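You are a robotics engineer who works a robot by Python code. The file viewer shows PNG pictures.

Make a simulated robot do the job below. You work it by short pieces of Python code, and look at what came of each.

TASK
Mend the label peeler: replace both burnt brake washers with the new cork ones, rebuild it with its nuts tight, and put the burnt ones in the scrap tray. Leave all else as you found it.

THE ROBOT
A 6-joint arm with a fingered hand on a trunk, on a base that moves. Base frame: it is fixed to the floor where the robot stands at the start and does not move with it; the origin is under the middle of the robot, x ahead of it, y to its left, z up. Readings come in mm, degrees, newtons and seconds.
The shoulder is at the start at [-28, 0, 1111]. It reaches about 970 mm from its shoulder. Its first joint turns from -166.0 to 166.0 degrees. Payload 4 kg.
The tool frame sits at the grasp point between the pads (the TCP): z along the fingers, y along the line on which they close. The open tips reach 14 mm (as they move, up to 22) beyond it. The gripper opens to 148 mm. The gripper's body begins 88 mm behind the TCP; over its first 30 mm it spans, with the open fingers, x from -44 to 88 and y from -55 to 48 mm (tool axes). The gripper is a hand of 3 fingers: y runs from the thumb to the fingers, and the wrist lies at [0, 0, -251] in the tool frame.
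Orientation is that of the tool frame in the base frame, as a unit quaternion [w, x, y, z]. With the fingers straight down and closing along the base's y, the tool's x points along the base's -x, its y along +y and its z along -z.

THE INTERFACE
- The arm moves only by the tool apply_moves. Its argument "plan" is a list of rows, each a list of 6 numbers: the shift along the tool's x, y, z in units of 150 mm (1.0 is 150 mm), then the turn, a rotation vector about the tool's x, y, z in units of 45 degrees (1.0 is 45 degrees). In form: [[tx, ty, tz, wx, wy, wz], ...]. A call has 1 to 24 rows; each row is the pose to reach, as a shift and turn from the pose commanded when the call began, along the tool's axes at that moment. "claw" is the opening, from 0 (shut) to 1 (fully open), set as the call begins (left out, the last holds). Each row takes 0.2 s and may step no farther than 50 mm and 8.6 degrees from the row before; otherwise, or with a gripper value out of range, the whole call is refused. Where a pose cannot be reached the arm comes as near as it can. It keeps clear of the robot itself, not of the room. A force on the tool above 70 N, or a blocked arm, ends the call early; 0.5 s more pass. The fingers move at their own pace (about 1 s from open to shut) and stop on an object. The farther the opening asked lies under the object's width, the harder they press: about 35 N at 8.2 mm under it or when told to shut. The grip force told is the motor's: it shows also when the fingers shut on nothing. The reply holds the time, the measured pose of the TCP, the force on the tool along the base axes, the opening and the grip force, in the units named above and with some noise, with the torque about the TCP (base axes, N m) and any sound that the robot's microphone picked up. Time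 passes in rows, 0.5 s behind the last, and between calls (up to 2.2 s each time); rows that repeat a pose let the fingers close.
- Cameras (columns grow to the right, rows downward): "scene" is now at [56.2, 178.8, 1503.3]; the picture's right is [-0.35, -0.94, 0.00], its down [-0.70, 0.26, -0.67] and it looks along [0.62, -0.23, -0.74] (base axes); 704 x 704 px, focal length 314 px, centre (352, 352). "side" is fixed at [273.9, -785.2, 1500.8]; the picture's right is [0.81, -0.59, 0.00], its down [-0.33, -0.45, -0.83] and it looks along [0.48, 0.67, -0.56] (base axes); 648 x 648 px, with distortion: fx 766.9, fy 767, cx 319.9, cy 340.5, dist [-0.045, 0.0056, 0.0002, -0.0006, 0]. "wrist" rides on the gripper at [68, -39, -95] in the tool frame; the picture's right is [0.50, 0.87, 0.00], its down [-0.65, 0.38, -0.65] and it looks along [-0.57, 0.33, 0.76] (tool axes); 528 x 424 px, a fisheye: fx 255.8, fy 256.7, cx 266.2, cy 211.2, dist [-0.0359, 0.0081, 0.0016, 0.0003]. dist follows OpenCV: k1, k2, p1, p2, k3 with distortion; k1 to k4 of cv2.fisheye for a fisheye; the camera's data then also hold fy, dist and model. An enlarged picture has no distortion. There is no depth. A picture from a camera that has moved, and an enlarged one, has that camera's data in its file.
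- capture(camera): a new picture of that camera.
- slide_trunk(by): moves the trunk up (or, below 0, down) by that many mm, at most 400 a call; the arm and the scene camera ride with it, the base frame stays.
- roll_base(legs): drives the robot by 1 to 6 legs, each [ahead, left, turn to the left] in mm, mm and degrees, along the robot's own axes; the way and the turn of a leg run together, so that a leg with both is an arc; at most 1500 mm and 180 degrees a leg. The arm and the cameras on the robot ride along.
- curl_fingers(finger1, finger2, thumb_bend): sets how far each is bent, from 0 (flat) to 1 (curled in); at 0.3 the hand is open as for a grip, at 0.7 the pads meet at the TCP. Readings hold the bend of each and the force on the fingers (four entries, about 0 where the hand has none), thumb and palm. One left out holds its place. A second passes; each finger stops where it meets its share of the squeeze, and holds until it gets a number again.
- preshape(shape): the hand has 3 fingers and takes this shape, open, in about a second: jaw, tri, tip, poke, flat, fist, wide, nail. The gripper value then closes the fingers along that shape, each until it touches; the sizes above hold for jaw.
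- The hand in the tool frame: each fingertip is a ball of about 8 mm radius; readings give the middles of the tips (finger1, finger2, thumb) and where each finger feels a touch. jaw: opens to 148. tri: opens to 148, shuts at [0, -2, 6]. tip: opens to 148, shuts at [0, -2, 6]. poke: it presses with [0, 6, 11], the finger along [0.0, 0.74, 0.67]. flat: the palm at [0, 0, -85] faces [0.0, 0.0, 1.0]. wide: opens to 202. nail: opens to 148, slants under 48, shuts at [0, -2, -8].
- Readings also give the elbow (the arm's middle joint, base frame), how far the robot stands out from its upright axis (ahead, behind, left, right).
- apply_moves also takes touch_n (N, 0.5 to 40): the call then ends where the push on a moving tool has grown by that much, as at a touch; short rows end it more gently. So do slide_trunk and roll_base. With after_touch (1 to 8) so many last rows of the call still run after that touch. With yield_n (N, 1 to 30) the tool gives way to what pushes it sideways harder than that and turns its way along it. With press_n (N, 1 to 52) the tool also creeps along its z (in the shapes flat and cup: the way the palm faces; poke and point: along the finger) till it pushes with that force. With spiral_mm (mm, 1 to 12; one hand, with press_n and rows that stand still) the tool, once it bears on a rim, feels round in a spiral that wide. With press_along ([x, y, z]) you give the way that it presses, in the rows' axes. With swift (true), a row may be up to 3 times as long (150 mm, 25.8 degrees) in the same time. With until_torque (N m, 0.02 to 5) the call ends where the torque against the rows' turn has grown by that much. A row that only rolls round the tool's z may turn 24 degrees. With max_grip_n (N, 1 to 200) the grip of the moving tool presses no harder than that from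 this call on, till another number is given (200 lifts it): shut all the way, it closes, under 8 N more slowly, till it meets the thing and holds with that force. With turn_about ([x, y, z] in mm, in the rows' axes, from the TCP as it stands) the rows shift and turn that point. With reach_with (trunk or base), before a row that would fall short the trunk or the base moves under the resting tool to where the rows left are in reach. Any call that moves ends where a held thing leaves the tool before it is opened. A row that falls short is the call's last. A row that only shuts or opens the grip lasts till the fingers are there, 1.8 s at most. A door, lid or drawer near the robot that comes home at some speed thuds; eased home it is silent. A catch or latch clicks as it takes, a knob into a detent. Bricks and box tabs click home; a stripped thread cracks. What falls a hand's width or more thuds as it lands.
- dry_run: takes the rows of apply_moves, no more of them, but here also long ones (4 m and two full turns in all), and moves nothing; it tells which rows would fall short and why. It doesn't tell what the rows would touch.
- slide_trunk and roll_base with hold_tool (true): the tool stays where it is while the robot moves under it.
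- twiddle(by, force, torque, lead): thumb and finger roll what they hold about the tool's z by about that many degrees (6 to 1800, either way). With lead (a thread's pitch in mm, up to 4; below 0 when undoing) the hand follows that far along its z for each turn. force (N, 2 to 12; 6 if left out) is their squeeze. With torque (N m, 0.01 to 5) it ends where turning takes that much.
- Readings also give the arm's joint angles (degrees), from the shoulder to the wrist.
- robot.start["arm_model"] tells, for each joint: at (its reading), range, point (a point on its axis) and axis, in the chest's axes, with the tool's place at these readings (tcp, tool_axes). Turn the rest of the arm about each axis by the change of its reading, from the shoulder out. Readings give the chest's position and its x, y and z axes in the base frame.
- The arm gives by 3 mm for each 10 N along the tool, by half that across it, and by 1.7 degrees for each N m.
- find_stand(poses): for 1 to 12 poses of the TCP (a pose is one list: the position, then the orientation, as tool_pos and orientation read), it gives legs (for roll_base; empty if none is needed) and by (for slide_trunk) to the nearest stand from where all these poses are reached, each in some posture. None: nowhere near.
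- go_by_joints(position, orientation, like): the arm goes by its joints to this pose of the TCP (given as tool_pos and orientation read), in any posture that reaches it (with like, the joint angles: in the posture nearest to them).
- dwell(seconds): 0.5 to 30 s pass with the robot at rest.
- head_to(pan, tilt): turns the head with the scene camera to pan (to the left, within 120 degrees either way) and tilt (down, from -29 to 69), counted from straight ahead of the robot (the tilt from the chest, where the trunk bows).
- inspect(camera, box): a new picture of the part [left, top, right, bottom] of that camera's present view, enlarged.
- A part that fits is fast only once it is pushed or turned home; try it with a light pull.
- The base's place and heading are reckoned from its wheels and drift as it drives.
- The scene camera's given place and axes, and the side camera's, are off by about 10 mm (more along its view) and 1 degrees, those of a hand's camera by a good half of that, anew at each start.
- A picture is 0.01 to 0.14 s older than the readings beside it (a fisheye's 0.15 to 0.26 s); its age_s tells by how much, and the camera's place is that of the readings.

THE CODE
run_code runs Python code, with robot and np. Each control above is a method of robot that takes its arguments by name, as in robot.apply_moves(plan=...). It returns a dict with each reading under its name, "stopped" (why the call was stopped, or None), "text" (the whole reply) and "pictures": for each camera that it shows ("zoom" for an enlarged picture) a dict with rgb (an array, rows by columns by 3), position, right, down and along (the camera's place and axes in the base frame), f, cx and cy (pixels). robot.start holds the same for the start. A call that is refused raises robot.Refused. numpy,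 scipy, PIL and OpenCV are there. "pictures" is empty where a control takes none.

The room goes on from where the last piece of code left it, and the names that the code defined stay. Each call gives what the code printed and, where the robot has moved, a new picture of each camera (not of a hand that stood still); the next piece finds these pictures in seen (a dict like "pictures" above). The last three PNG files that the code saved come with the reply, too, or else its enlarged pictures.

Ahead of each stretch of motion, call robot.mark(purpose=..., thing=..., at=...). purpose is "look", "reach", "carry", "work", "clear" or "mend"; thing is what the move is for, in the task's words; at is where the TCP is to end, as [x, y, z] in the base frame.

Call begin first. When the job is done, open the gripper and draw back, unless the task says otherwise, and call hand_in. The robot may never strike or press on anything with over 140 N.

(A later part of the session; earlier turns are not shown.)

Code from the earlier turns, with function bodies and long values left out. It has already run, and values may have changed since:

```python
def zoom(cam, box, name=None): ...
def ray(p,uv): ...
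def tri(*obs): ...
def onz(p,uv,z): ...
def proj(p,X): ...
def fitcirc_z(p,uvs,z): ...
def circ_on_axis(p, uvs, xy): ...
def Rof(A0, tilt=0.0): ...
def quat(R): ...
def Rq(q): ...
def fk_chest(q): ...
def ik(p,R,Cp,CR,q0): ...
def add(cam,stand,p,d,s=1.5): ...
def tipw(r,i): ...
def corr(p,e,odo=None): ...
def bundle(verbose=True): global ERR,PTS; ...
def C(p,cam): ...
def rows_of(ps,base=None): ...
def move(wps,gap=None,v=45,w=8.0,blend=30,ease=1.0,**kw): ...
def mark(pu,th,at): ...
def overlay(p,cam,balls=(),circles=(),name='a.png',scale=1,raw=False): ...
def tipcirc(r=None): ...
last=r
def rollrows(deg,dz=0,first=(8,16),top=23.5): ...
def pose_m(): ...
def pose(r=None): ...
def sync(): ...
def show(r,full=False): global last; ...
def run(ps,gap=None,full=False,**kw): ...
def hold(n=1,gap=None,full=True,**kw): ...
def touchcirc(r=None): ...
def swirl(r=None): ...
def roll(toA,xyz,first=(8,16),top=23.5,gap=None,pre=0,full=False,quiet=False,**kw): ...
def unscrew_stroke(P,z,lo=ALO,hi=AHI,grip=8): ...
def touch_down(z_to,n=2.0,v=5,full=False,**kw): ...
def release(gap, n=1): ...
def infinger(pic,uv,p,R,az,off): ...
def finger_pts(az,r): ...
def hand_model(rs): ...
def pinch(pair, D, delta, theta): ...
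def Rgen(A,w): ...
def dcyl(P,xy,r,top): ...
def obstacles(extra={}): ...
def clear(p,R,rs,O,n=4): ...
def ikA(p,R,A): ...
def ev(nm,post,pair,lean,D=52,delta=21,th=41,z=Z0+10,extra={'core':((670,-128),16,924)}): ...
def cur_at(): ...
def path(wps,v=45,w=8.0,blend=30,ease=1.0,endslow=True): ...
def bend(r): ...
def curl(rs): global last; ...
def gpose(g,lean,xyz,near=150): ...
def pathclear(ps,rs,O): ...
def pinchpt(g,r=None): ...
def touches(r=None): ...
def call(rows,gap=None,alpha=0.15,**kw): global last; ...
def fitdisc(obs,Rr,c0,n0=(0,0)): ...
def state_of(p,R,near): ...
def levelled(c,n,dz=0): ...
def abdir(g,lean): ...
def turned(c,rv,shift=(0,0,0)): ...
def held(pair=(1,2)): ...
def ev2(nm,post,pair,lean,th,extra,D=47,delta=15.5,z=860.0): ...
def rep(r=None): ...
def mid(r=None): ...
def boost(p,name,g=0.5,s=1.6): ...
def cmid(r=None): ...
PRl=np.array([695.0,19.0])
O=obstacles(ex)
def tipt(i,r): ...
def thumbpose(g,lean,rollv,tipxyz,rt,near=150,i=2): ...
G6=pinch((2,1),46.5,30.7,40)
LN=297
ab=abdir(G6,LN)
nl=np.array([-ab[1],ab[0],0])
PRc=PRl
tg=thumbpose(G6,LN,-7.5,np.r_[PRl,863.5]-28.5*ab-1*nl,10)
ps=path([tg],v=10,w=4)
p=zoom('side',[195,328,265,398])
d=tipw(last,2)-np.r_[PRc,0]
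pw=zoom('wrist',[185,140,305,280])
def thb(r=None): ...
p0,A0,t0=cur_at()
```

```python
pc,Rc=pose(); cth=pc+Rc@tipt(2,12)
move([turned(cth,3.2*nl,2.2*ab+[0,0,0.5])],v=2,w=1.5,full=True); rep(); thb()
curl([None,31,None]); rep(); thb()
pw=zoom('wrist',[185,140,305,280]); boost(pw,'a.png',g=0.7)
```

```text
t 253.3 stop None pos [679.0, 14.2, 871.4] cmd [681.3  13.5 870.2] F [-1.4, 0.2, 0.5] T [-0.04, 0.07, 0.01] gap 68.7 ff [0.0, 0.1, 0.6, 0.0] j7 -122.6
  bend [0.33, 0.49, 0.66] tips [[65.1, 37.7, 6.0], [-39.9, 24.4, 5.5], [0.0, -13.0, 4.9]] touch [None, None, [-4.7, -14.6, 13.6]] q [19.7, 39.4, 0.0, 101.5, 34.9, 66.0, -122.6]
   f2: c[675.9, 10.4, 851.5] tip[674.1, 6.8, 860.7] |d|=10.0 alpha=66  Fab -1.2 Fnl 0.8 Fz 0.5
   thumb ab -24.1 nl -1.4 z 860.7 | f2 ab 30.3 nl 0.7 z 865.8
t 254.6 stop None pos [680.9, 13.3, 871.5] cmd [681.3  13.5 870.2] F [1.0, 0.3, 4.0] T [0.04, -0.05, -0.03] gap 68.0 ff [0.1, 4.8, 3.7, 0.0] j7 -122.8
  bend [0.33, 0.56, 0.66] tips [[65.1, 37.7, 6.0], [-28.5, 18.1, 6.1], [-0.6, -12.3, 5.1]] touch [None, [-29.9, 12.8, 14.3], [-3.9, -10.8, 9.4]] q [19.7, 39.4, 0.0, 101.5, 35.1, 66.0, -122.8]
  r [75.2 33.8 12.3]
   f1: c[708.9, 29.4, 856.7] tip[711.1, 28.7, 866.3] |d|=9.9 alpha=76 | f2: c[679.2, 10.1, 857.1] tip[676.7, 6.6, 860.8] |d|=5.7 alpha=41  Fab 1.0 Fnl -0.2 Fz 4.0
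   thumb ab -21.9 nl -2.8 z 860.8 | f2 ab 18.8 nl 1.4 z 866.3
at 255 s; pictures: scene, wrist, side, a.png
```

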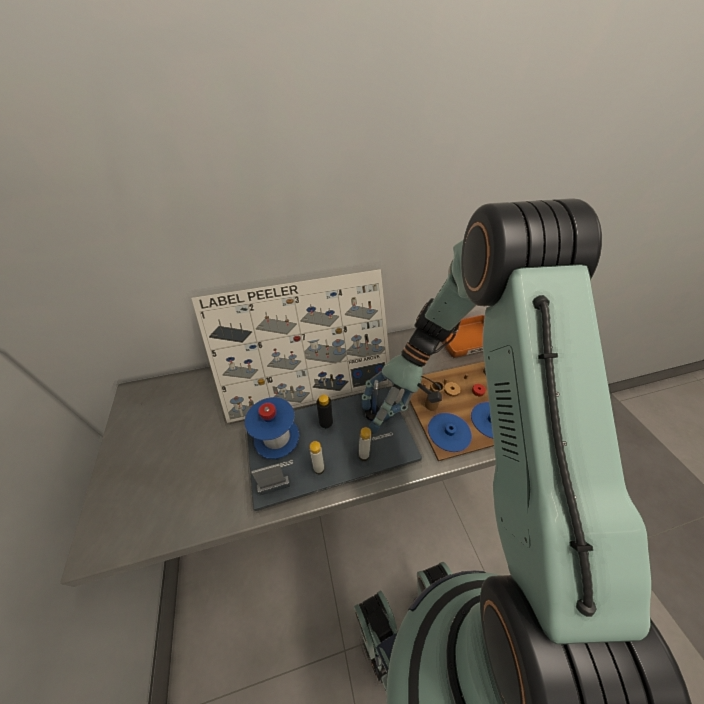

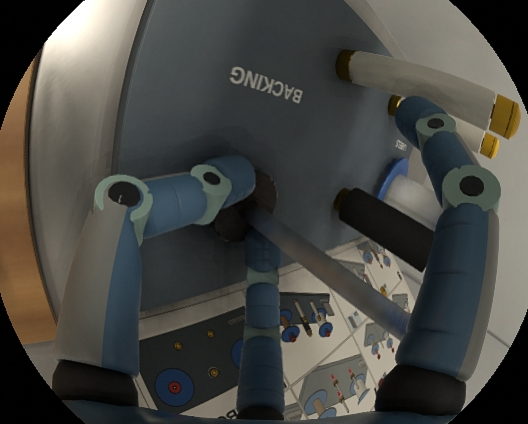

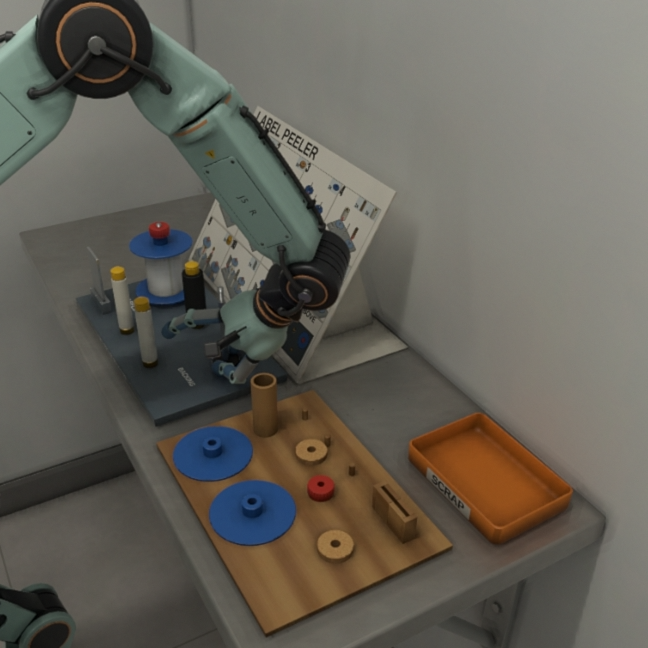

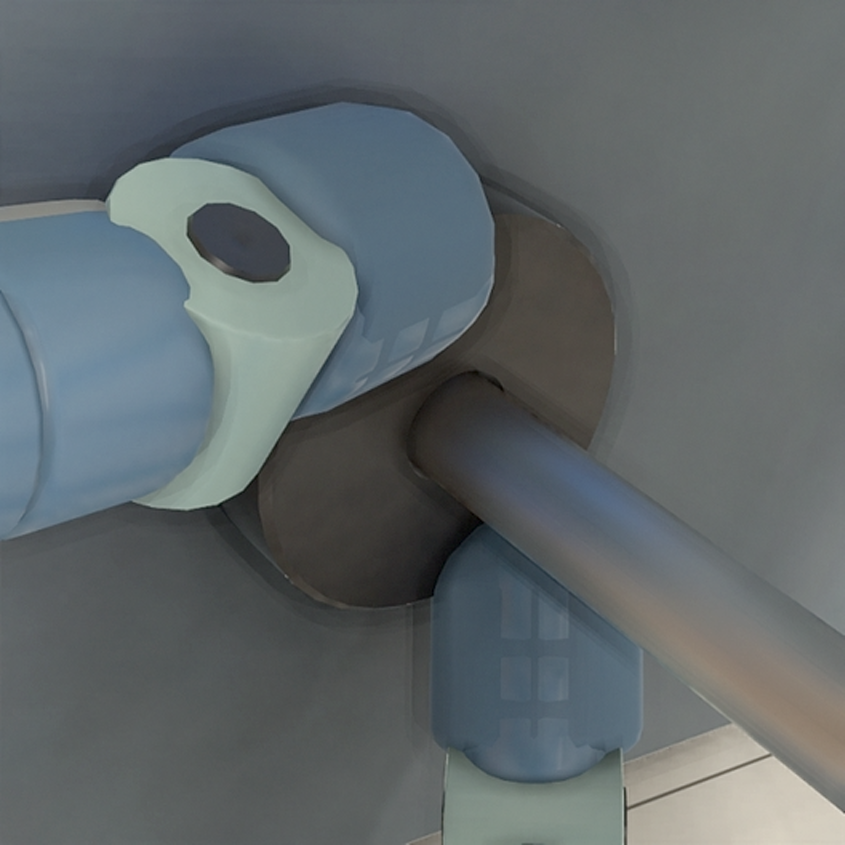

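```python
p0,A0,t0=cur_at()
mark('work','burnt brake washer (right spindle)',p0+[0,0,20]+4*ab)
r=move([(p0+[0,0,21.5]+0.5*ab,A0,t0),(p0+[0,0,20]+4.5*ab,A0,t0)],v=7,blend=0.5,full=True); rep(); thb()
pw=zoom('wrist',[185,140,305,280]); boost(pw,'a.png',g=0.7)
ps_=zoom('side',[195,320,265,390]); boost(ps_,'b.png',g=0.6,s=1)
pc_=zoom('scene',[355,388,395,428]); boost(pc_,'c.png',g=0.6,s=1)
```

```text
t 256.0 stop None pos [683.3, 15.3, 892.0] cmd [685.3  15.5 890.2] F [-3.6, -0.2, 0.2] T [-0.05, 0.15, 0.05] gap 69.0 ff [0.0, 6.0, 10.1, 0.0] j7 -121.0
  bend [0.33, 0.57, 0.7] tips [[65.1, 37.7, 6.0], [-29.9, 13.1, 6.5], [-0.1, -14.2, 9.4]] touch [None, [-32.3, 9.0, 15.1], [-4.2, -16.4, 17.1]] q [19.5, 37.3, 0.0, 101.2, 34.3, 68.1, -121.0]
   f1: c[712.1, 28.7, 873.6] tip[713.2, 27.0, 883.2] |d|=9.8 alpha=78 | f2: c[678.3, 12.2, 868.7] tip[677.0, 9.7, 877.2] |d|=9.0 alpha=72  Fab -3.3 Fnl 1.5 Fz 0.2
   thumb ab -20.2 nl -0.1 z 877.2 | f2 ab 19.8 nl -1.1 z 883.2
at 256 s; pictures: scene, wrist, side, a.png, b.png, c.png
```

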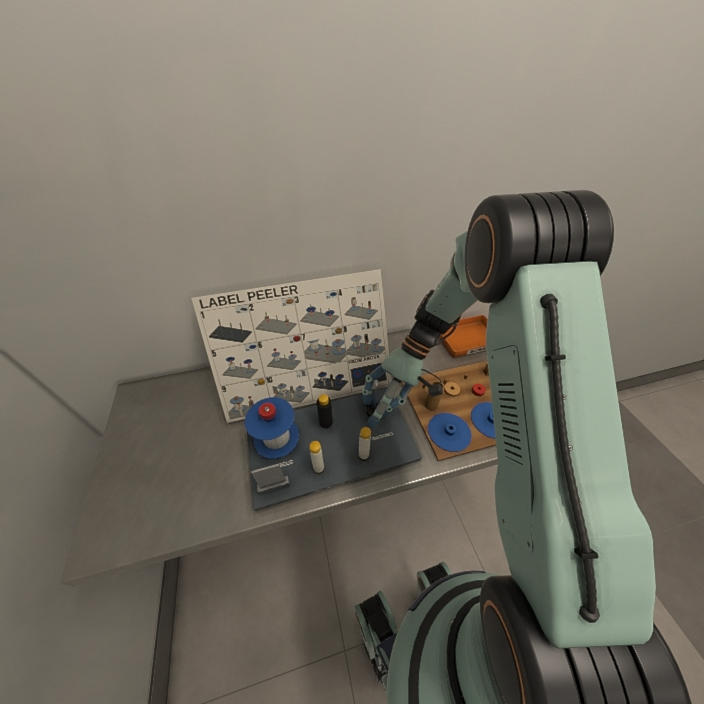

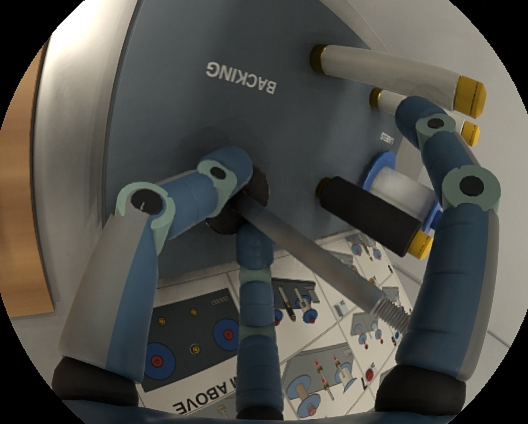

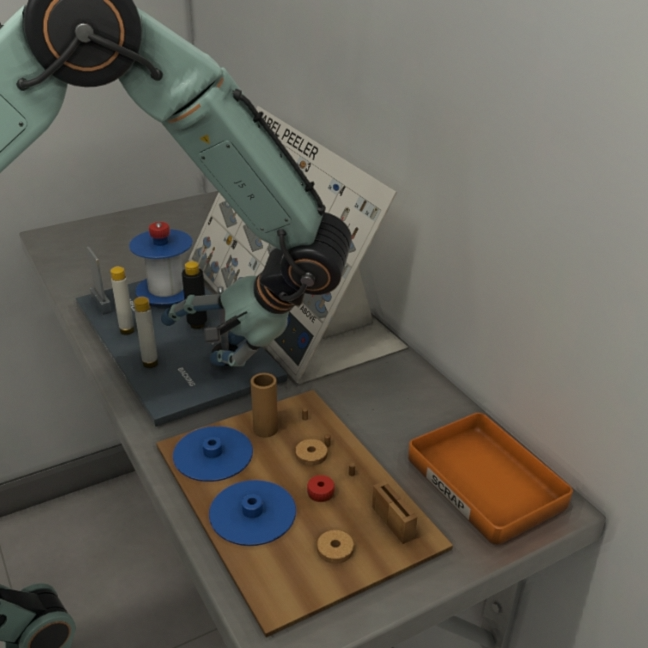

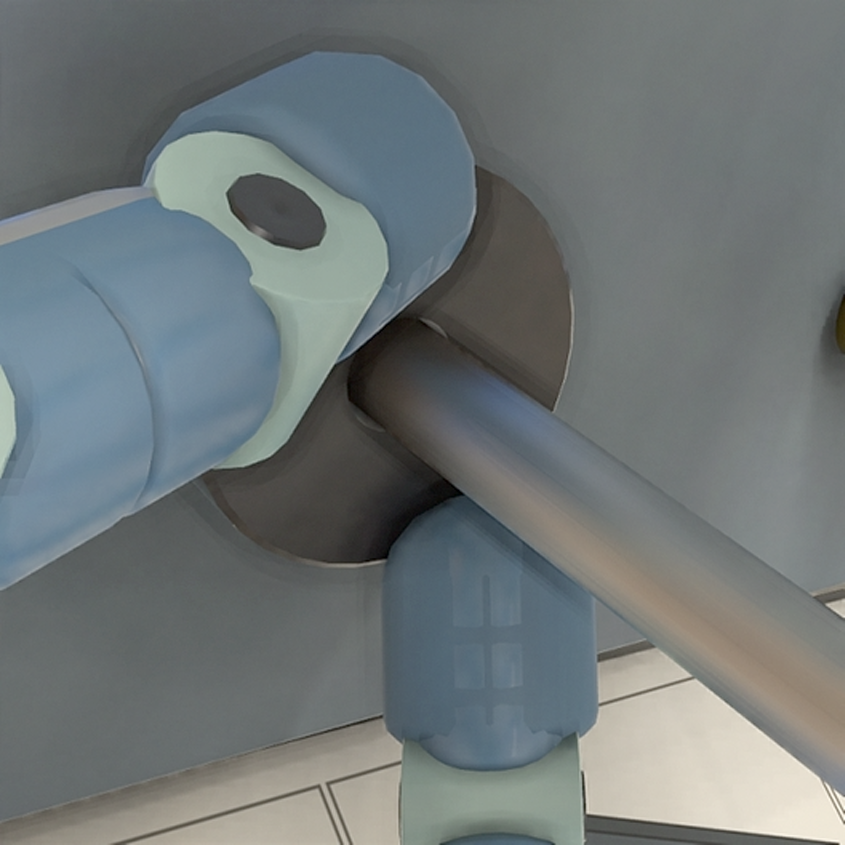

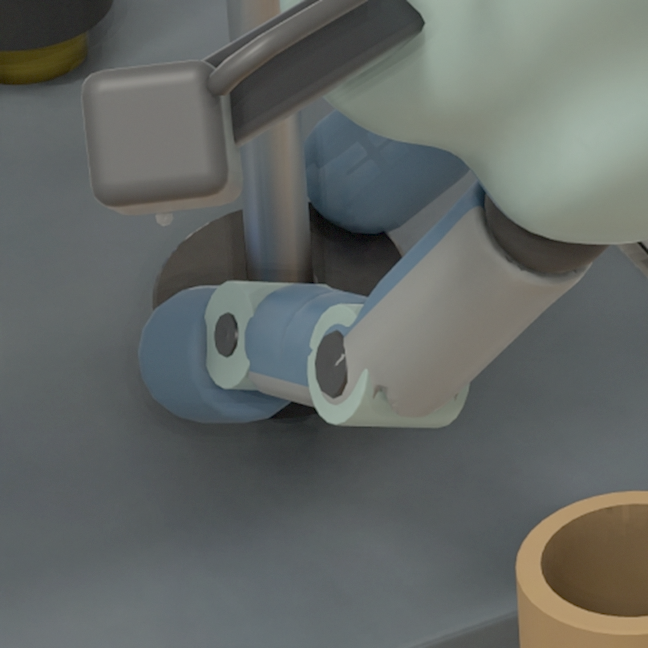

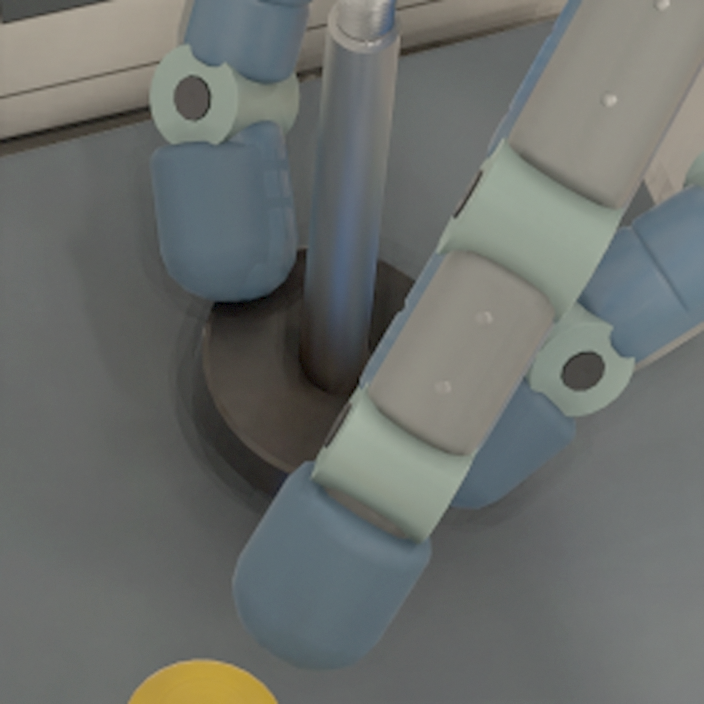

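```python
uw=np.array([(480,167),(515,187),(545,220),(565,265),(574,315),(570,370),(556,408),(380,563),(340,567),(295,561),(255,543),(225,515),(205,480)])/1.6
us=[(153,298),(162,268),(185,238),(215,218),(242,210),(388,235),(400,255)]
uc=[(204,330),(203,370),(220,415),(250,450),(290,473),(385,262),(412,280)]
print(fitdisc([(C(pw,'wrist'),uw)],19.6,[695,19,876]))
print(fitdisc([(C(ps_,'side'),us),(C(pc_,'scene'),uc)],19.6,[695,19,876]))
c_,n_,_,_=fitdisc([(C(pw,'wrist'),uw)],19.6,[695,19,876])
T,tp=touches()
for i in (2,1): print(i,'contact below top',(c_-np.array(T[i]))@n_,'tip above top',(np.array(tp[i])-c_)@n_)
print('tilt ab',np.degrees(np.arcsin(n_@ab)),'nl',np.degrees(np.arcsin(n_@nl)))
```

```text
(array([694.6,  18.1, 874.1]), array([-0.107, -0.128,  0.986]), np.float64(9.6), 0.08)
(array([695.2,  20.1, 872.3]), array([-0.119, -0.088,  0.989]), np.float64(8.5), 0.14)
2 contact below top 2.82509999999997 tip above top 6.015000000000025
1 contact below top 3.7222999999999997 tip above top 5.84320000000002
tilt ab -8.826824378023549 nl -3.7539459606194985
at 256 s; pictures: none, as the robot has not moved
```

```python
p0,A0,t0=cur_at()
r=move([(p0-8.3*ab+[0,0,-2.0],A0,t0)],v=3.5,full=True); rep(); thb()
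pw=zoom('wrist',[185,140,305,280]); boost(pw,'a.png',g=0.7)
```

```text
t 257.6 stop stopped in row 4: the held thing left the tool; the commanded pose is now the measured one pos [679.8, 12.7, 888.9] cmd [679.8  12.7 888.9] F [0.1, 0.2, 0.0] T [-0.01, -0.04, 0.01] gap 67.7 ff [0.0, 1.2, 0.0, 0.0] j7 -121.9
  bend [0.33, 0.59, 0.68] tips [[65.1, 37.7, 6.0], [-24.8, 15.5, 4.5], [-0.2, -12.3, 6.1]] touch [None, [-19.7, 10.8, 3.9], None] q [20.0, 37.2, 0.0, 102.1, 34.4, 67.5, -121.9]
   f1: c[700.2, 21.9, 884.6] tip[706.2, 25.5, 884.8] |d|=7.0 alpha=2  Fab 0.2 Fnl 0.1 Fz 0.0
   thumb ab -23.5 nl -1.9 z 877.6 | f2 ab 12.9 nl 0.7 z 884.8
at 258 s; pictures: scene, wrist, side, a.png
```

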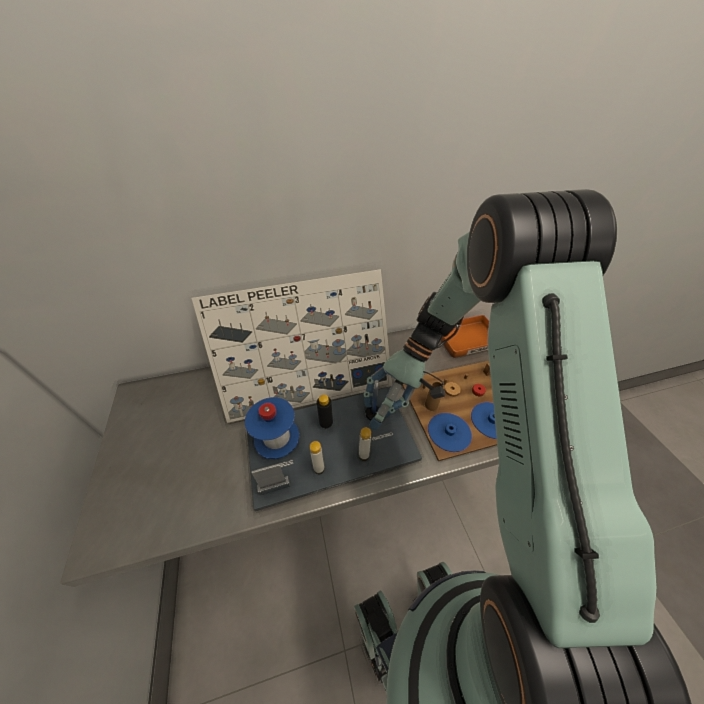

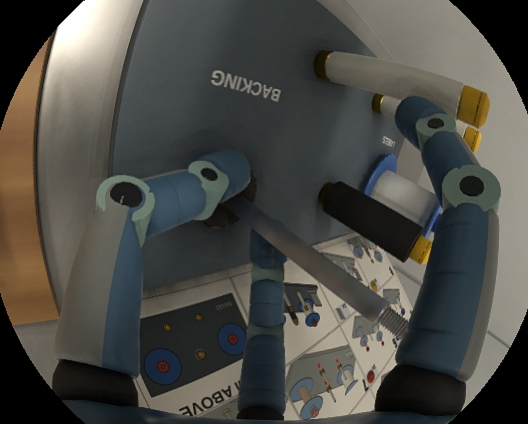

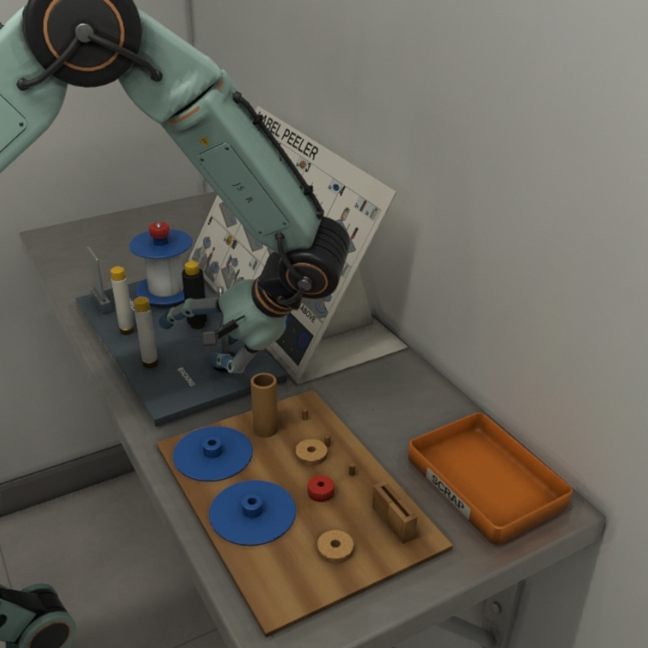

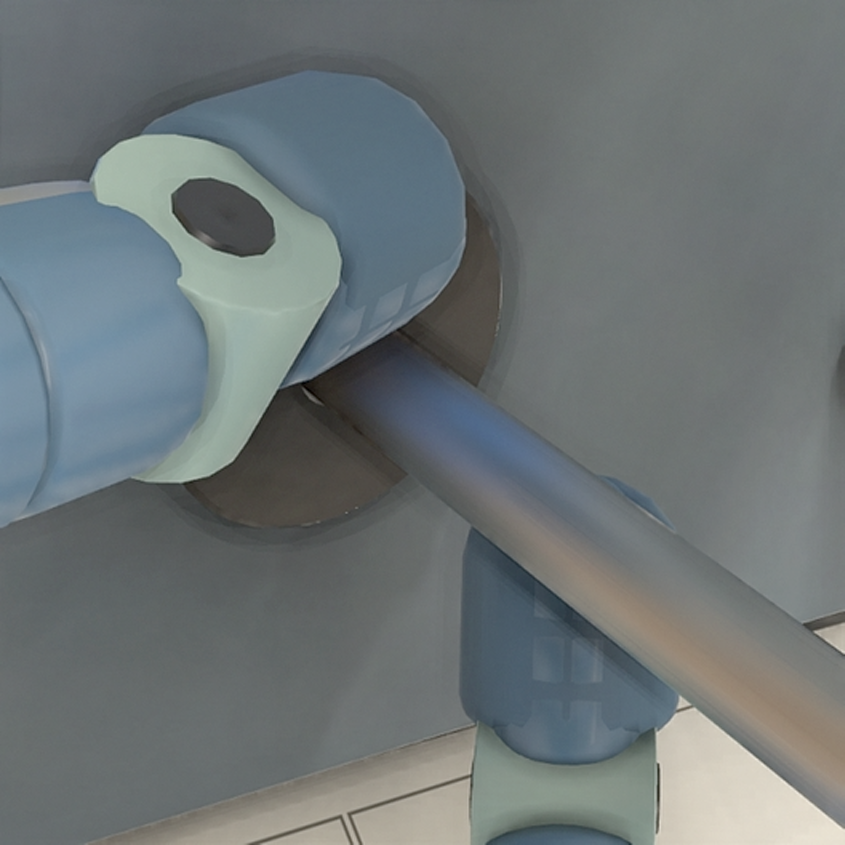

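```python
G7=pinch((2,1),46.5,30.7,38)
NC=np.array([-4.8,-1.8,9.0])
for lean in (300,308,316,324):
    a=abdir(G7,lean); n=np.array([-a[1],a[0],0])
    for rv,z,dist in ((-20,860.7,22),(-20,882,22),(-10,875,22),(2,872,22)):
        p,A,w=thumbpose(G7,lean,rv,np.r_[PRl,z]-dist*a,11.5,near=170); R=Rgen(A,w)
        lowk=(finger_pts(270,11.5)@R.T+p)[:,2]; c=R@NC
        print(lean,rv,round(A),ikA(p,R,A),[x for x in clear(p,R,[75,46,11.5],O,6) if not(x[2]=='post' and x[1]=='f2')][:4],'knuckle',(lowk[15]-z).round(1),'nail',(c@a).round(1),(c@n).round(1),c[2].round(1))
```

```text
300 -20 176 ([23.0, 37.0, 109.0, 45.0, 61.0, -146.0], np.float64(0.0)) [(11.2, 'palm', 'core'), (12.4, 'f1', 'post'), (17.6, 'f0', 'W2'), (21.8, 'wrist', 'core')] knuckle -0.3 nail 5.7 2.0 -8.4
300 -20 176 ([24.0, 34.0, 109.0, 45.0, 63.0, -144.0], np.float64(0.0)) [(12.4, 'f1', 'post'), (17.6, 'f0', 'W2'), (24.9, 'palm', 'post'), (25.2, 'palm', 'core')] knuckle -0.3 nail 5.7 2.0 -8.4
300 -10 173 ([20.0, 36.0, 105.0, 37.0, 64.0, -130.0], np.float64(0.0)) [(13.7, 'palm', 'post'), (14.8, 'f1', 'post'), (16.6, 'f0', 'W2'), (31.6, 'palm', 'core')] knuckle 1.6 nail 4.1 2.0 -9.3
300 2 169 ([17.0, 39.0, 98.0, 28.0, 69.0, -114.0], np.float64(0.0)) [(3.2, 'palm', 'post'), (12.7, 'f0', 'post'), (15.7, 'f1', 'post'), (17.6, 'f0', 'W2')] knuckle 3.9 nail 2.1 2.0 -9.9
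308 -20 184 ([22.0, 39.0, 104.0, 40.0, 65.0, -146.0], np.float64(0.0)) [(9.8, 'palm', 'core'), (12.4, 'f1', 'post'), (13.9, 'cam', 'core'), (23.0, 'palm', 'post')] knuckle -0.3 nail 5.7 2.0 -8.4
308 -20 184 ([22.0, 36.0, 105.0, 39.0, 67.0, -145.0], np.float64(0.0)) [(12.4, 'f1', 'post'), (23.6, 'palm', 'core'), (24.9, 'palm', 'post'), (27.1, 'cam', 'core')] knuckle -0.3 nail 5.7 2.0 -8.4
308 -10 181 ([19.0, 38.0, 101.0, 32.0, 68.0, -132.0], np.float64(0.0)) [(13.7, 'palm', 'post'), (14.8, 'f1', 'post'), (24.8, 'f0', 'W2'), (31.6, 'palm', 'core')] knuckle 1.6 nail 4.1 2.0 -9.3
308 2 177 ([15.0, 40.0, 95.0, 23.0, 72.0, -117.0], np.float64(0.0)) [(3.2, 'palm', 'post'), (12.7, 'f0', 'post'), (15.7, 'f1', 'post'), (22.4, 'f0', 'W2')] knuckle 3.9 nail 2.1 2.0 -9.9
316 -20 192 ([21.0, 41.0, 100.0, 35.0, 69.0, -147.0], np.float64(0.0)) [(1.7, 'cam', 'core'), (12.4, 'f1', 'post'), (13.2, 'palm', 'core'), (23.0, 'palm', 'post')] knuckle -0.3 nail 5.7 2.0 -8.4
316 -20 192 ([21.0, 38.0, 100.0, 34.0, 70.0, -146.0], np.float64(0.0)) [(12.4, 'f1', 'post'), (14.2, 'cam', 'core'), (23.4, 'palm', 'core'), (24.9, 'palm', 'post')] knuckle -0.3 nail 5.7 2.0 -8.4
316 -10 189 ([17.0, 39.0, 97.0, 27.0, 71.0, -134.0], np.float64(0.0)) [(13.7, 'palm', 'post'), (14.8, 'f1', 'post'), (23.3, 'cam', 'core'), (32.0, 'f0', 'post')] knuckle 1.6 nail 4.1 2.0 -9.3
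316 2 185 ([13.0, 41.0, 92.0, 19.0, 75.0, -120.0], np.float64(0.0)) [(3.2, 'palm', 'post'), (12.7, 'f0', 'post'), (15.7, 'f1', 'post'), (29.8, 'f0', 'W2')] knuckle 3.9 nail 2.1 2.0 -9.9
324 -20 200 ([19.0, 42.0, 96.0, 30.0, 72.0, -149.0], np.float64(0.0)) [(-13.3, 'cam', 'core'), (12.4, 'f1', 'post'), (22.1, 'palm', 'core'), (23.0, 'palm', 'post')] knuckle -0.3 nail 5.7 2.0 -8.4
324 -20 200 ([19.0, 40.0, 96.0, 29.0, 74.0, -148.0], np.float64(0.0)) [(7.3, 'cam', 'core'), (12.4, 'f1', 'post'), (24.9, 'palm', 'post'), (30.1, 'palm', 'core')] knuckle -0.3 nail 5.7 2.0 -8.4
324 -10 197 ([16.0, 41.0, 93.0, 23.0, 74.0, -137.0], np.float64(0.0)) [(13.7, 'palm', 'post'), (14.8, 'f1', 'post'), (19.0, 'cam', 'core'), (32.0, 'f0', 'post')] knuckle 1.6 nail 4.1 2.0 -9.3
324 2 193 ([11.0, 43.0, 89.0, 15.0, 77.0, -123.0], np.float64(0.0)) [(3.2, 'palm', 'post'), (12.7, 'f0', 'post'), (15.7, 'f1', 'post'), (30.8, 'wrist', 'card')] knuckle 3.9 nail 2.1 2.0 -9.9
at 258 s; pictures: none, as the robot has not moved
```

```python
LN=300; ab=abdir(G7,LN); nl=np.array([-ab[1],ab[0],0])
tg=thumbpose(G7,LN,-20,np.r_[PRl,863]-28.5*ab-1*nl,11.5,near=170)
ps=path([tg],v=10,w=5); print(len(ps),pathclear(ps[1:],[75,46,11.5],O))
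mark('mend','burnt brake washer (right spindle)',tg[0]+[0,0,-3])
curl([None,46,None])
run(ps); thb()
r=touch_down(cur_at()[0][2]-6.5,n=1.3,v=2,full=True); rep(); thb()
pw=zoom('wrist',[185,140,305,280]); boost(pw,'a.png',g=0.7)
pc_=zoom('scene',[355,392,405,442]); boost(pc_,'c.png',g=0.6,s=1)
```

```text
5 (5.9, 'f1', 'post', 3)
t 258.5 stop None pos [679.6, 12.2, 888.8] cmd [679.8  12.7 888.9] F [0.3, 0.1, 0.4] T [0.0, -0.01, 0.0] gap 67.6 ff [0.0, 0.0, 0.0, 0.1] j7 -121.9
  bend [0.33, 0.49, 0.68] tips [[65.1, 37.7, 6.0], [-40.9, 23.9, 6.1], [-0.2, -12.3, 6.1]] touch None q [20.1, 37.2, 0.0, 102.1, 34.4, 67.4, -121.9]
  r [75.2 47.4 12.3]
t 260.0 stop None pos [671.6, 7.2, 876.3] cmd [672.2   8.3 875.2] F [-0.8, 0.2, 0.5] T [-0.01, 0.02, -0.01] gap 67.6 ff [0.0, 0.0, 0.1, 0.1] j7 -146.4
   thumb ab -29.9 nl -2.2 z 863.6 | f2 ab 21.0 nl -1.7 z 882.9
t 261.4 stop stopped in row 4: the force on the tool changed by as much as was asked; the commanded pose now lies on the row's line, as far along as the tool got pos [672.0, 6.8, 870.8] cmd [672.2   8.3 870.8] F [-0.7, -0.7, 2.2] T [-0.05, 0.0, -0.01] gap 67.2 ff [0.0, 0.0, 2.4, 0.0] j7 -146.7
  bend [0.33, 0.49, 0.68] tips [[65.1, 37.7, 6.0], [-40.9, 23.9, 6.1], [0.2, -11.1, 6.4]] touch [None, None, [-5.0, -12.6, 14.9]] q [24.3, 37.0, 0.0, 109.8, 45.5, 60.7, -146.7]
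   f2: c[674.8, 7.2, 850.8] tip[670.3, 2.8, 858.7] |d|=10.1 alpha=51  Fab -1.0 Fnl -0.3 Fz 2.2
   thumb ab -29.5 nl -1.7 z 858.7 | f2 ab 21.2 nl -2.2 z 877.4
at 261 s; pictures: scene, wrist, side, a.png, c.png
```

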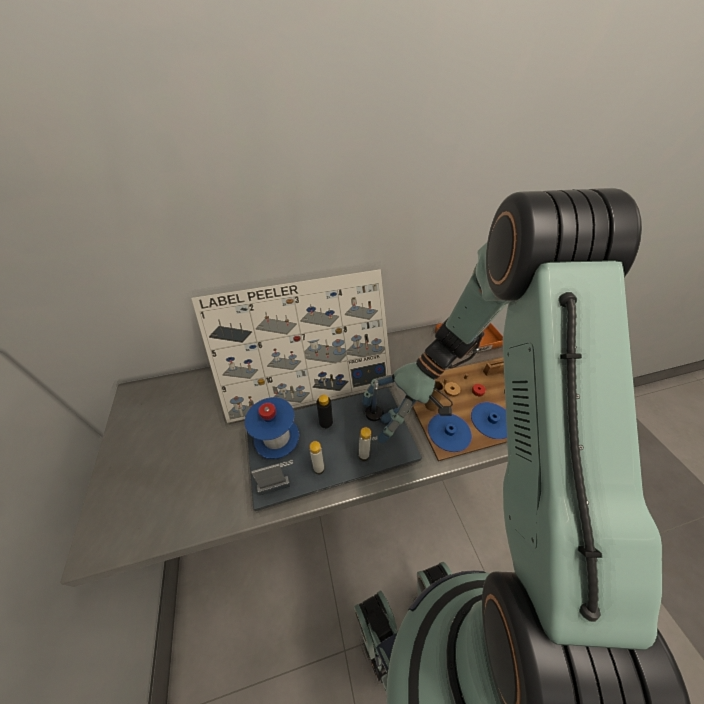

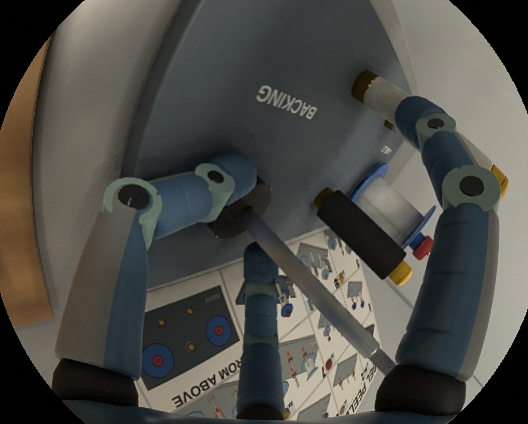

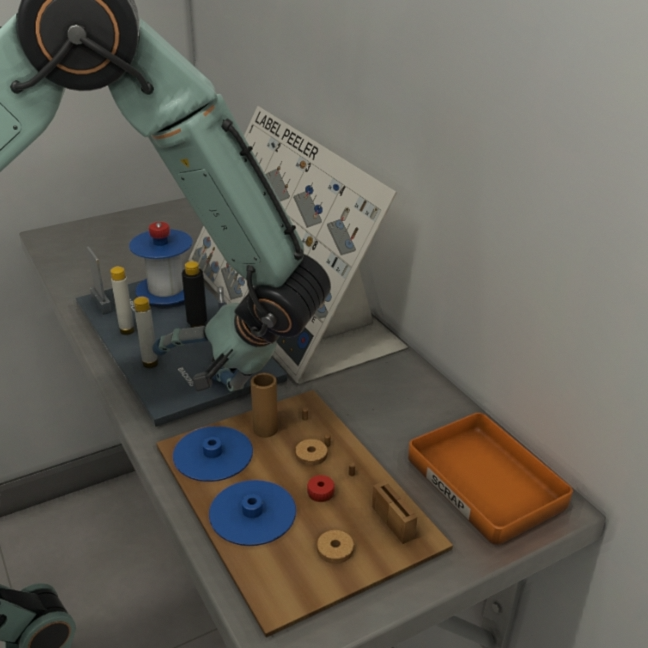

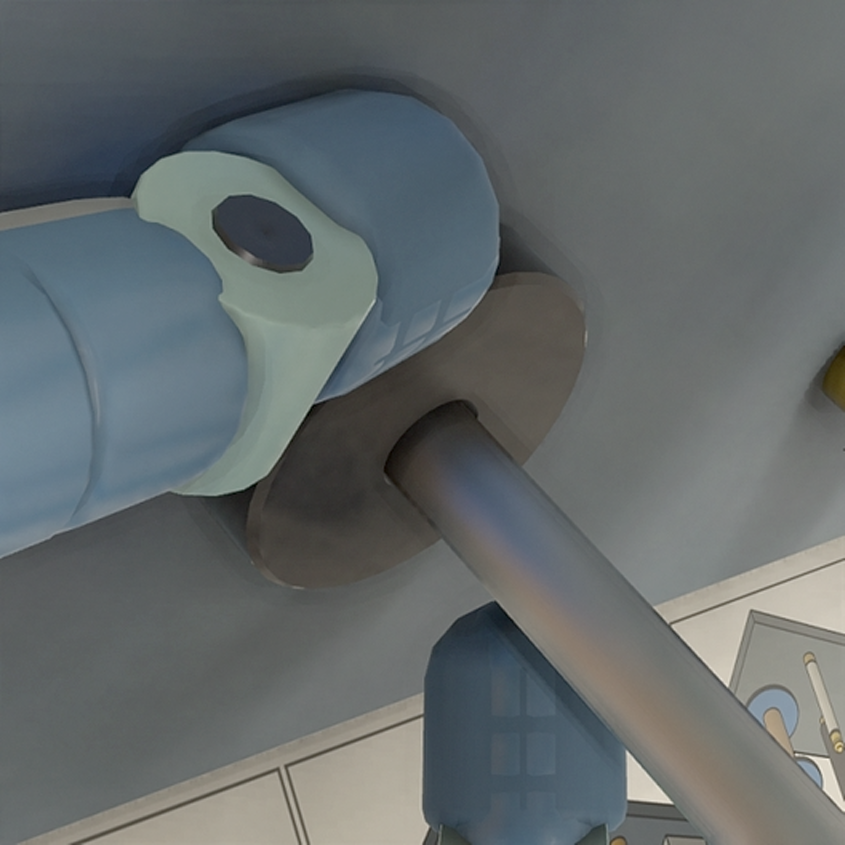

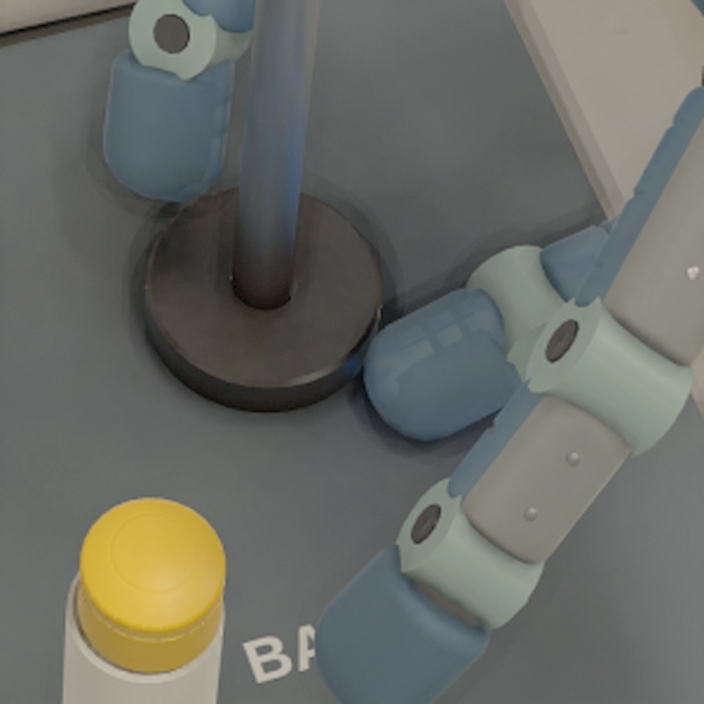

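```python
p0,A0,t0=cur_at()
mark('reach','burnt brake washer (right spindle)',p0+10*ab)
r=move([(p0+[0,0,0.9]+1.5*ab+0.5*nl,A0,t0),(p0+[0,0,0.7]+10.5*ab+0.8*nl,A0,t0)],v=3,blend=0.5,full=True); rep(); thb()
pc_=zoom('scene',[355,392,405,442]); boost(pc_,'c.png',g=0.6,s=1)
```

```text
t 263.1 stop None pos [676.3, 11.0, 872.3] cmd [680.9  14.2 871.5] F [-7.5, -4.8, 1.3] T [-0.09, 0.14, 0.01] gap 67.8 ff [0.1, 0.0, 10.0, 0.0] j7 -145.3
  bend [0.33, 0.49, 0.68] tips [[65.1, 37.7, 6.0], [-40.9, 23.9, 6.1], [-0.1, -11.8, 5.4]] touch [None, None, [-5.1, -13.0, 14.3]] q [23.4, 37.1, 0.0, 109.0, 45.4, 60.9, -145.3]
   f2: c[679.0, 10.7, 852.5] tip[674.8, 5.8, 860.5] |d|=10.3 alpha=51  Fab -8.9 Fnl -0.4 Fz 1.3
   thumb ab -24.1 nl -1.3 z 860.5 | f2 ab 27.1 nl -0.6 z 878.6
at 263 s; pictures: scene, wrist, side, c.png
```

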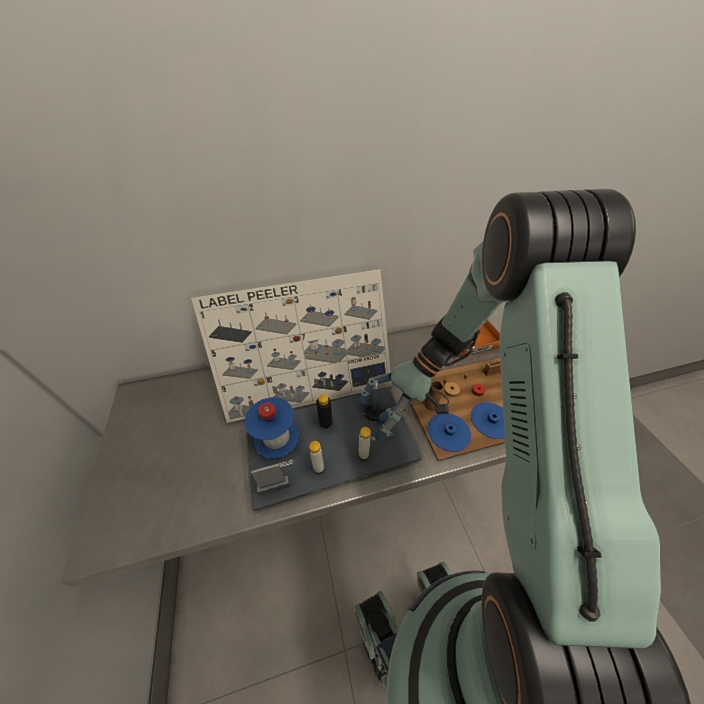

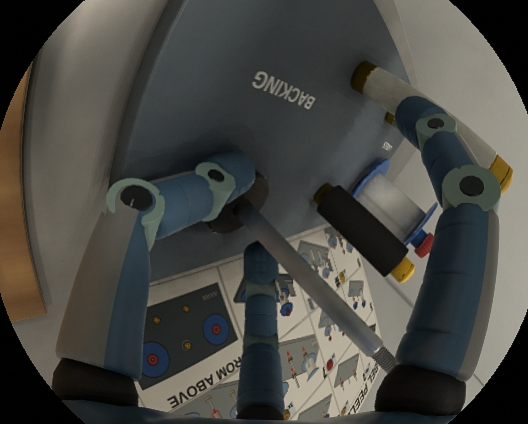

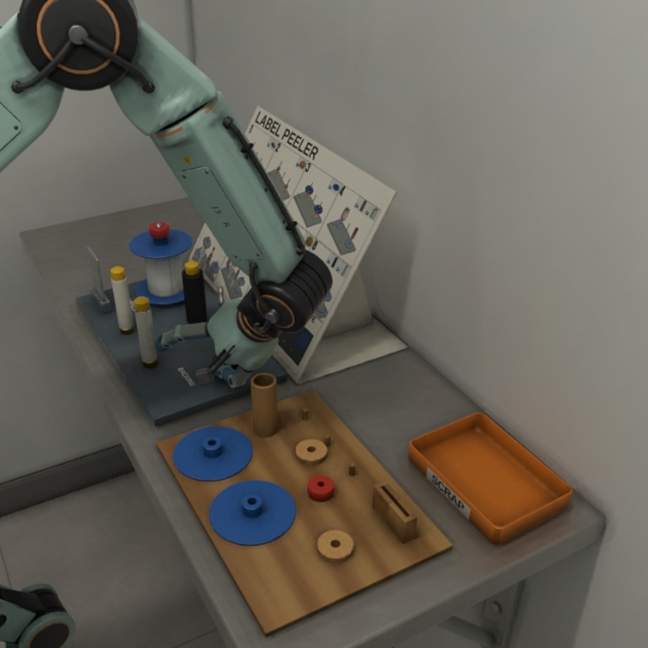

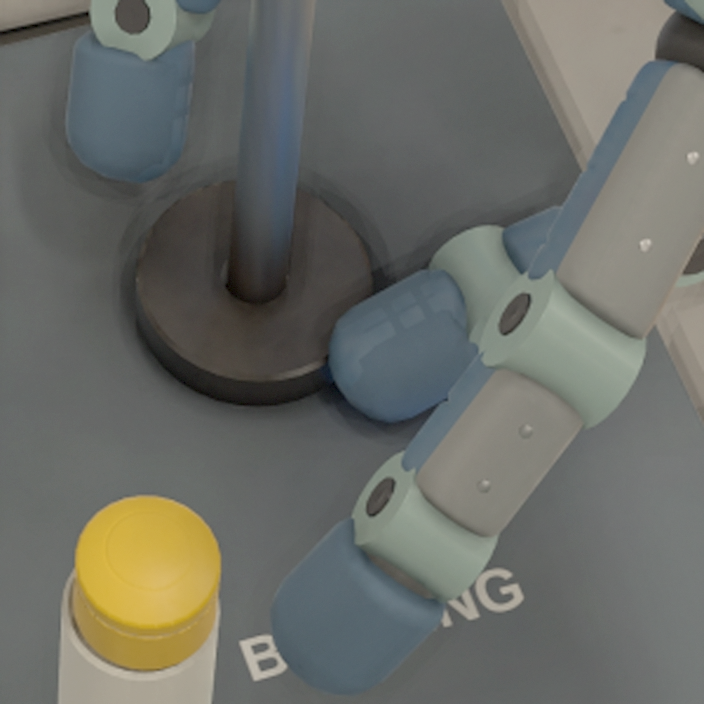

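```python
p0,A0,t0=cur_at()
mark('work','burnt brake washer (right spindle)',p0+[0,0,22]-2.5*ab)
r=move([(p0+[0,0,1]-2.5*ab,A0,t0),(p0+[0,0,22]-2.5*ab,A0,t0)],v=5,blend=1,ease=0,full=True,touch_n=12); rep(); thb()
pw=zoom('wrist',[185,140,305,280]); boost(pw,'a.png',g=0.7)
pc_=zoom('scene',[355,388,405,438]); boost(pc_,'c.png',g=0.6,s=1)
```

```text
t 264.6 stop None pos [676.4, 12.3, 892.6] cmd [678.4  12.9 893.4] F [0.2, 0.4, -0.7] T [-0.01, -0.02, -0.03] gap 67.7 ff [0.0, 0.0, 0.0, 0.0] j7 -144.0
  bend [0.33, 0.49, 0.67] tips [[65.1, 37.7, 6.0], [-40.9, 23.9, 6.1], [-0.2, -12.3, 5.5]] touch None q [23.6, 34.3, 0.0, 109.6, 44.8, 62.5, -144.0]
     Fab 0.4 Fnl 0.2 Fz -0.7
   thumb ab -23.4 nl -0.6 z 880.4 | f2 ab 27.7 nl 0.3 z 899.2
at 265 s; pictures: scene, wrist, side, a.png, c.png
```

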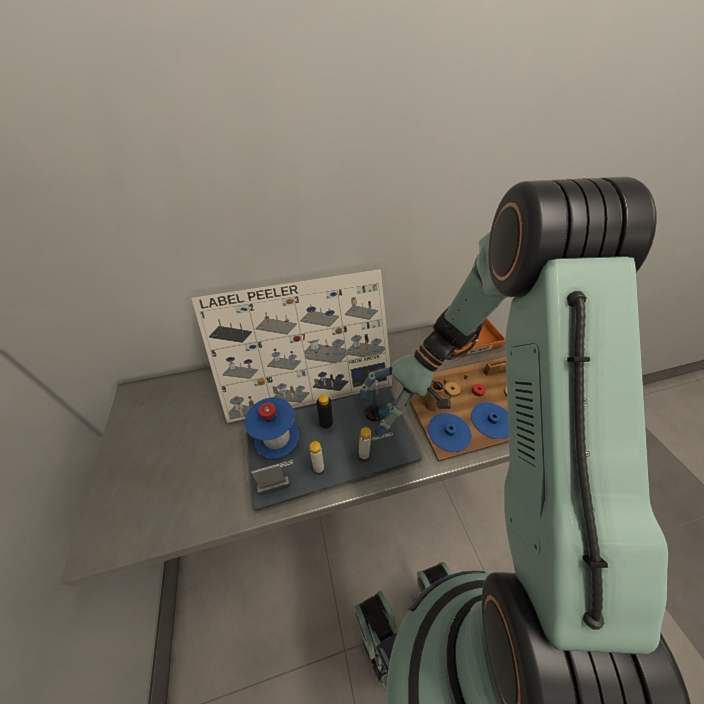

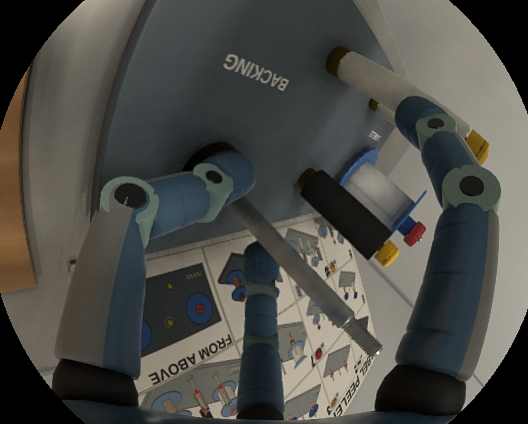

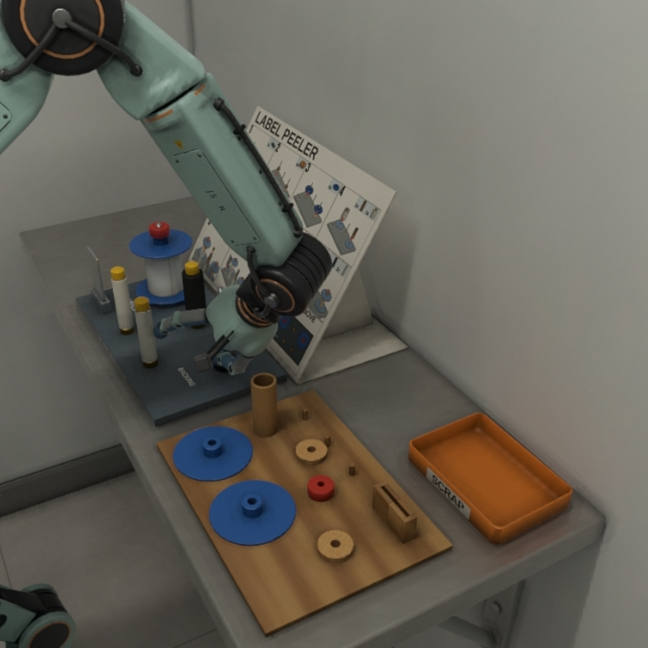

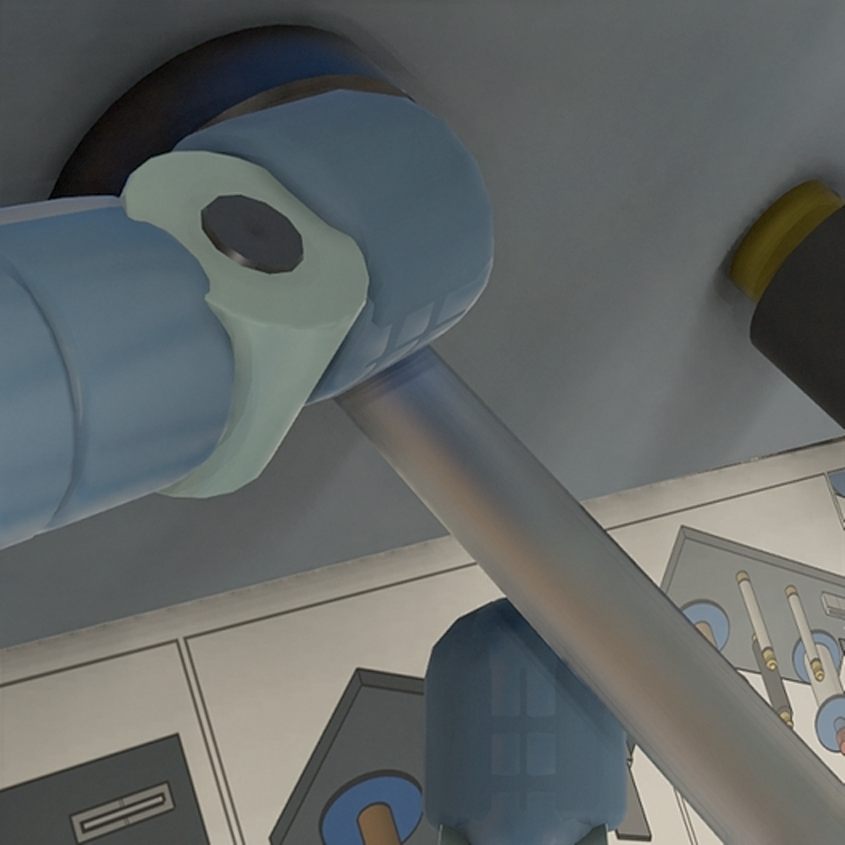

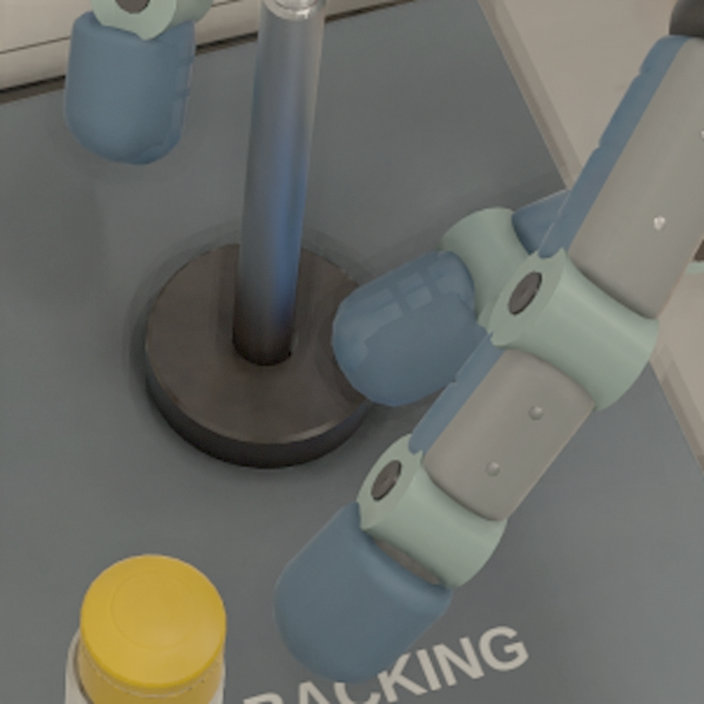

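```python
p0,A0,t0=cur_at(); PH=np.array([680.9,14.2,870.3])
mark('mend','burnt brake washer (right spindle)',PH)
r=move([(PH-9.5*ab+[0,0,4],A0,t0),(PH-8.5*ab,A0,t0)],v=7,blend=2,full=False); rep(); thb()
r=move([(PH-0.5*ab,A0,t0)],v=2,full=True); rep(); thb()
pc_=zoom('scene',[355,392,405,442]); boost(pc_,'c.png',g=0.6,s=1)
pw=zoom('wrist',[185,140,305,280]); boost(pw,'a.png',g=0.7)
```

```text
t 266.1 stop None pos [672.2, 9.8, 869.9] cmd [673.3   9.9 870.2] F [0.3, 1.1, -0.2] T [0.02, -0.03, 0.03] gap 66.9 ff [0.1, 0.1, 0.6, 0.0] j7 -146.6
   f2: c[674.8, 10.7, 850.3] tip[670.2, 5.7, 858.2] |d|=10.4 alpha=49  Fab 0.8 Fnl 0.8 Fz -0.2
   thumb ab -28.1 nl 0.9 z 858.2 | f2 ab 22.9 nl 0.3 z 876.5
t 267.9 stop None pos [678.6, 10.3, 870.7] cmd [680.5  14.  870.3] F [-2.2, -3.2, 3.6] T [-0.02, -0.03, -0.04] gap 68.4 ff [0.1, 0.0, 3.1, 0.1] j7 -145.4
  bend [0.33, 0.49, 0.67] tips [[65.1, 37.7, 6.0], [-40.9, 23.9, 6.1], [-0.2, -12.3, 6.9]] touch [None, None, [-5.0, -12.6, 14.2]] q [23.5, 37.3, 0.0, 108.7, 45.5, 60.9, -145.4]
   f2: c[681.3, 10.3, 851.3] tip[677.1, 5.7, 857.4] |d|=8.7 alpha=44  Fab -3.5 Fnl -1.7 Fz 3.6
   thumb ab -22.1 nl -2.5 z 857.4 | f2 ab 28.7 nl -2.5 z 877.1
at 268 s; pictures: scene, wrist, side, c.png, a.png
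```

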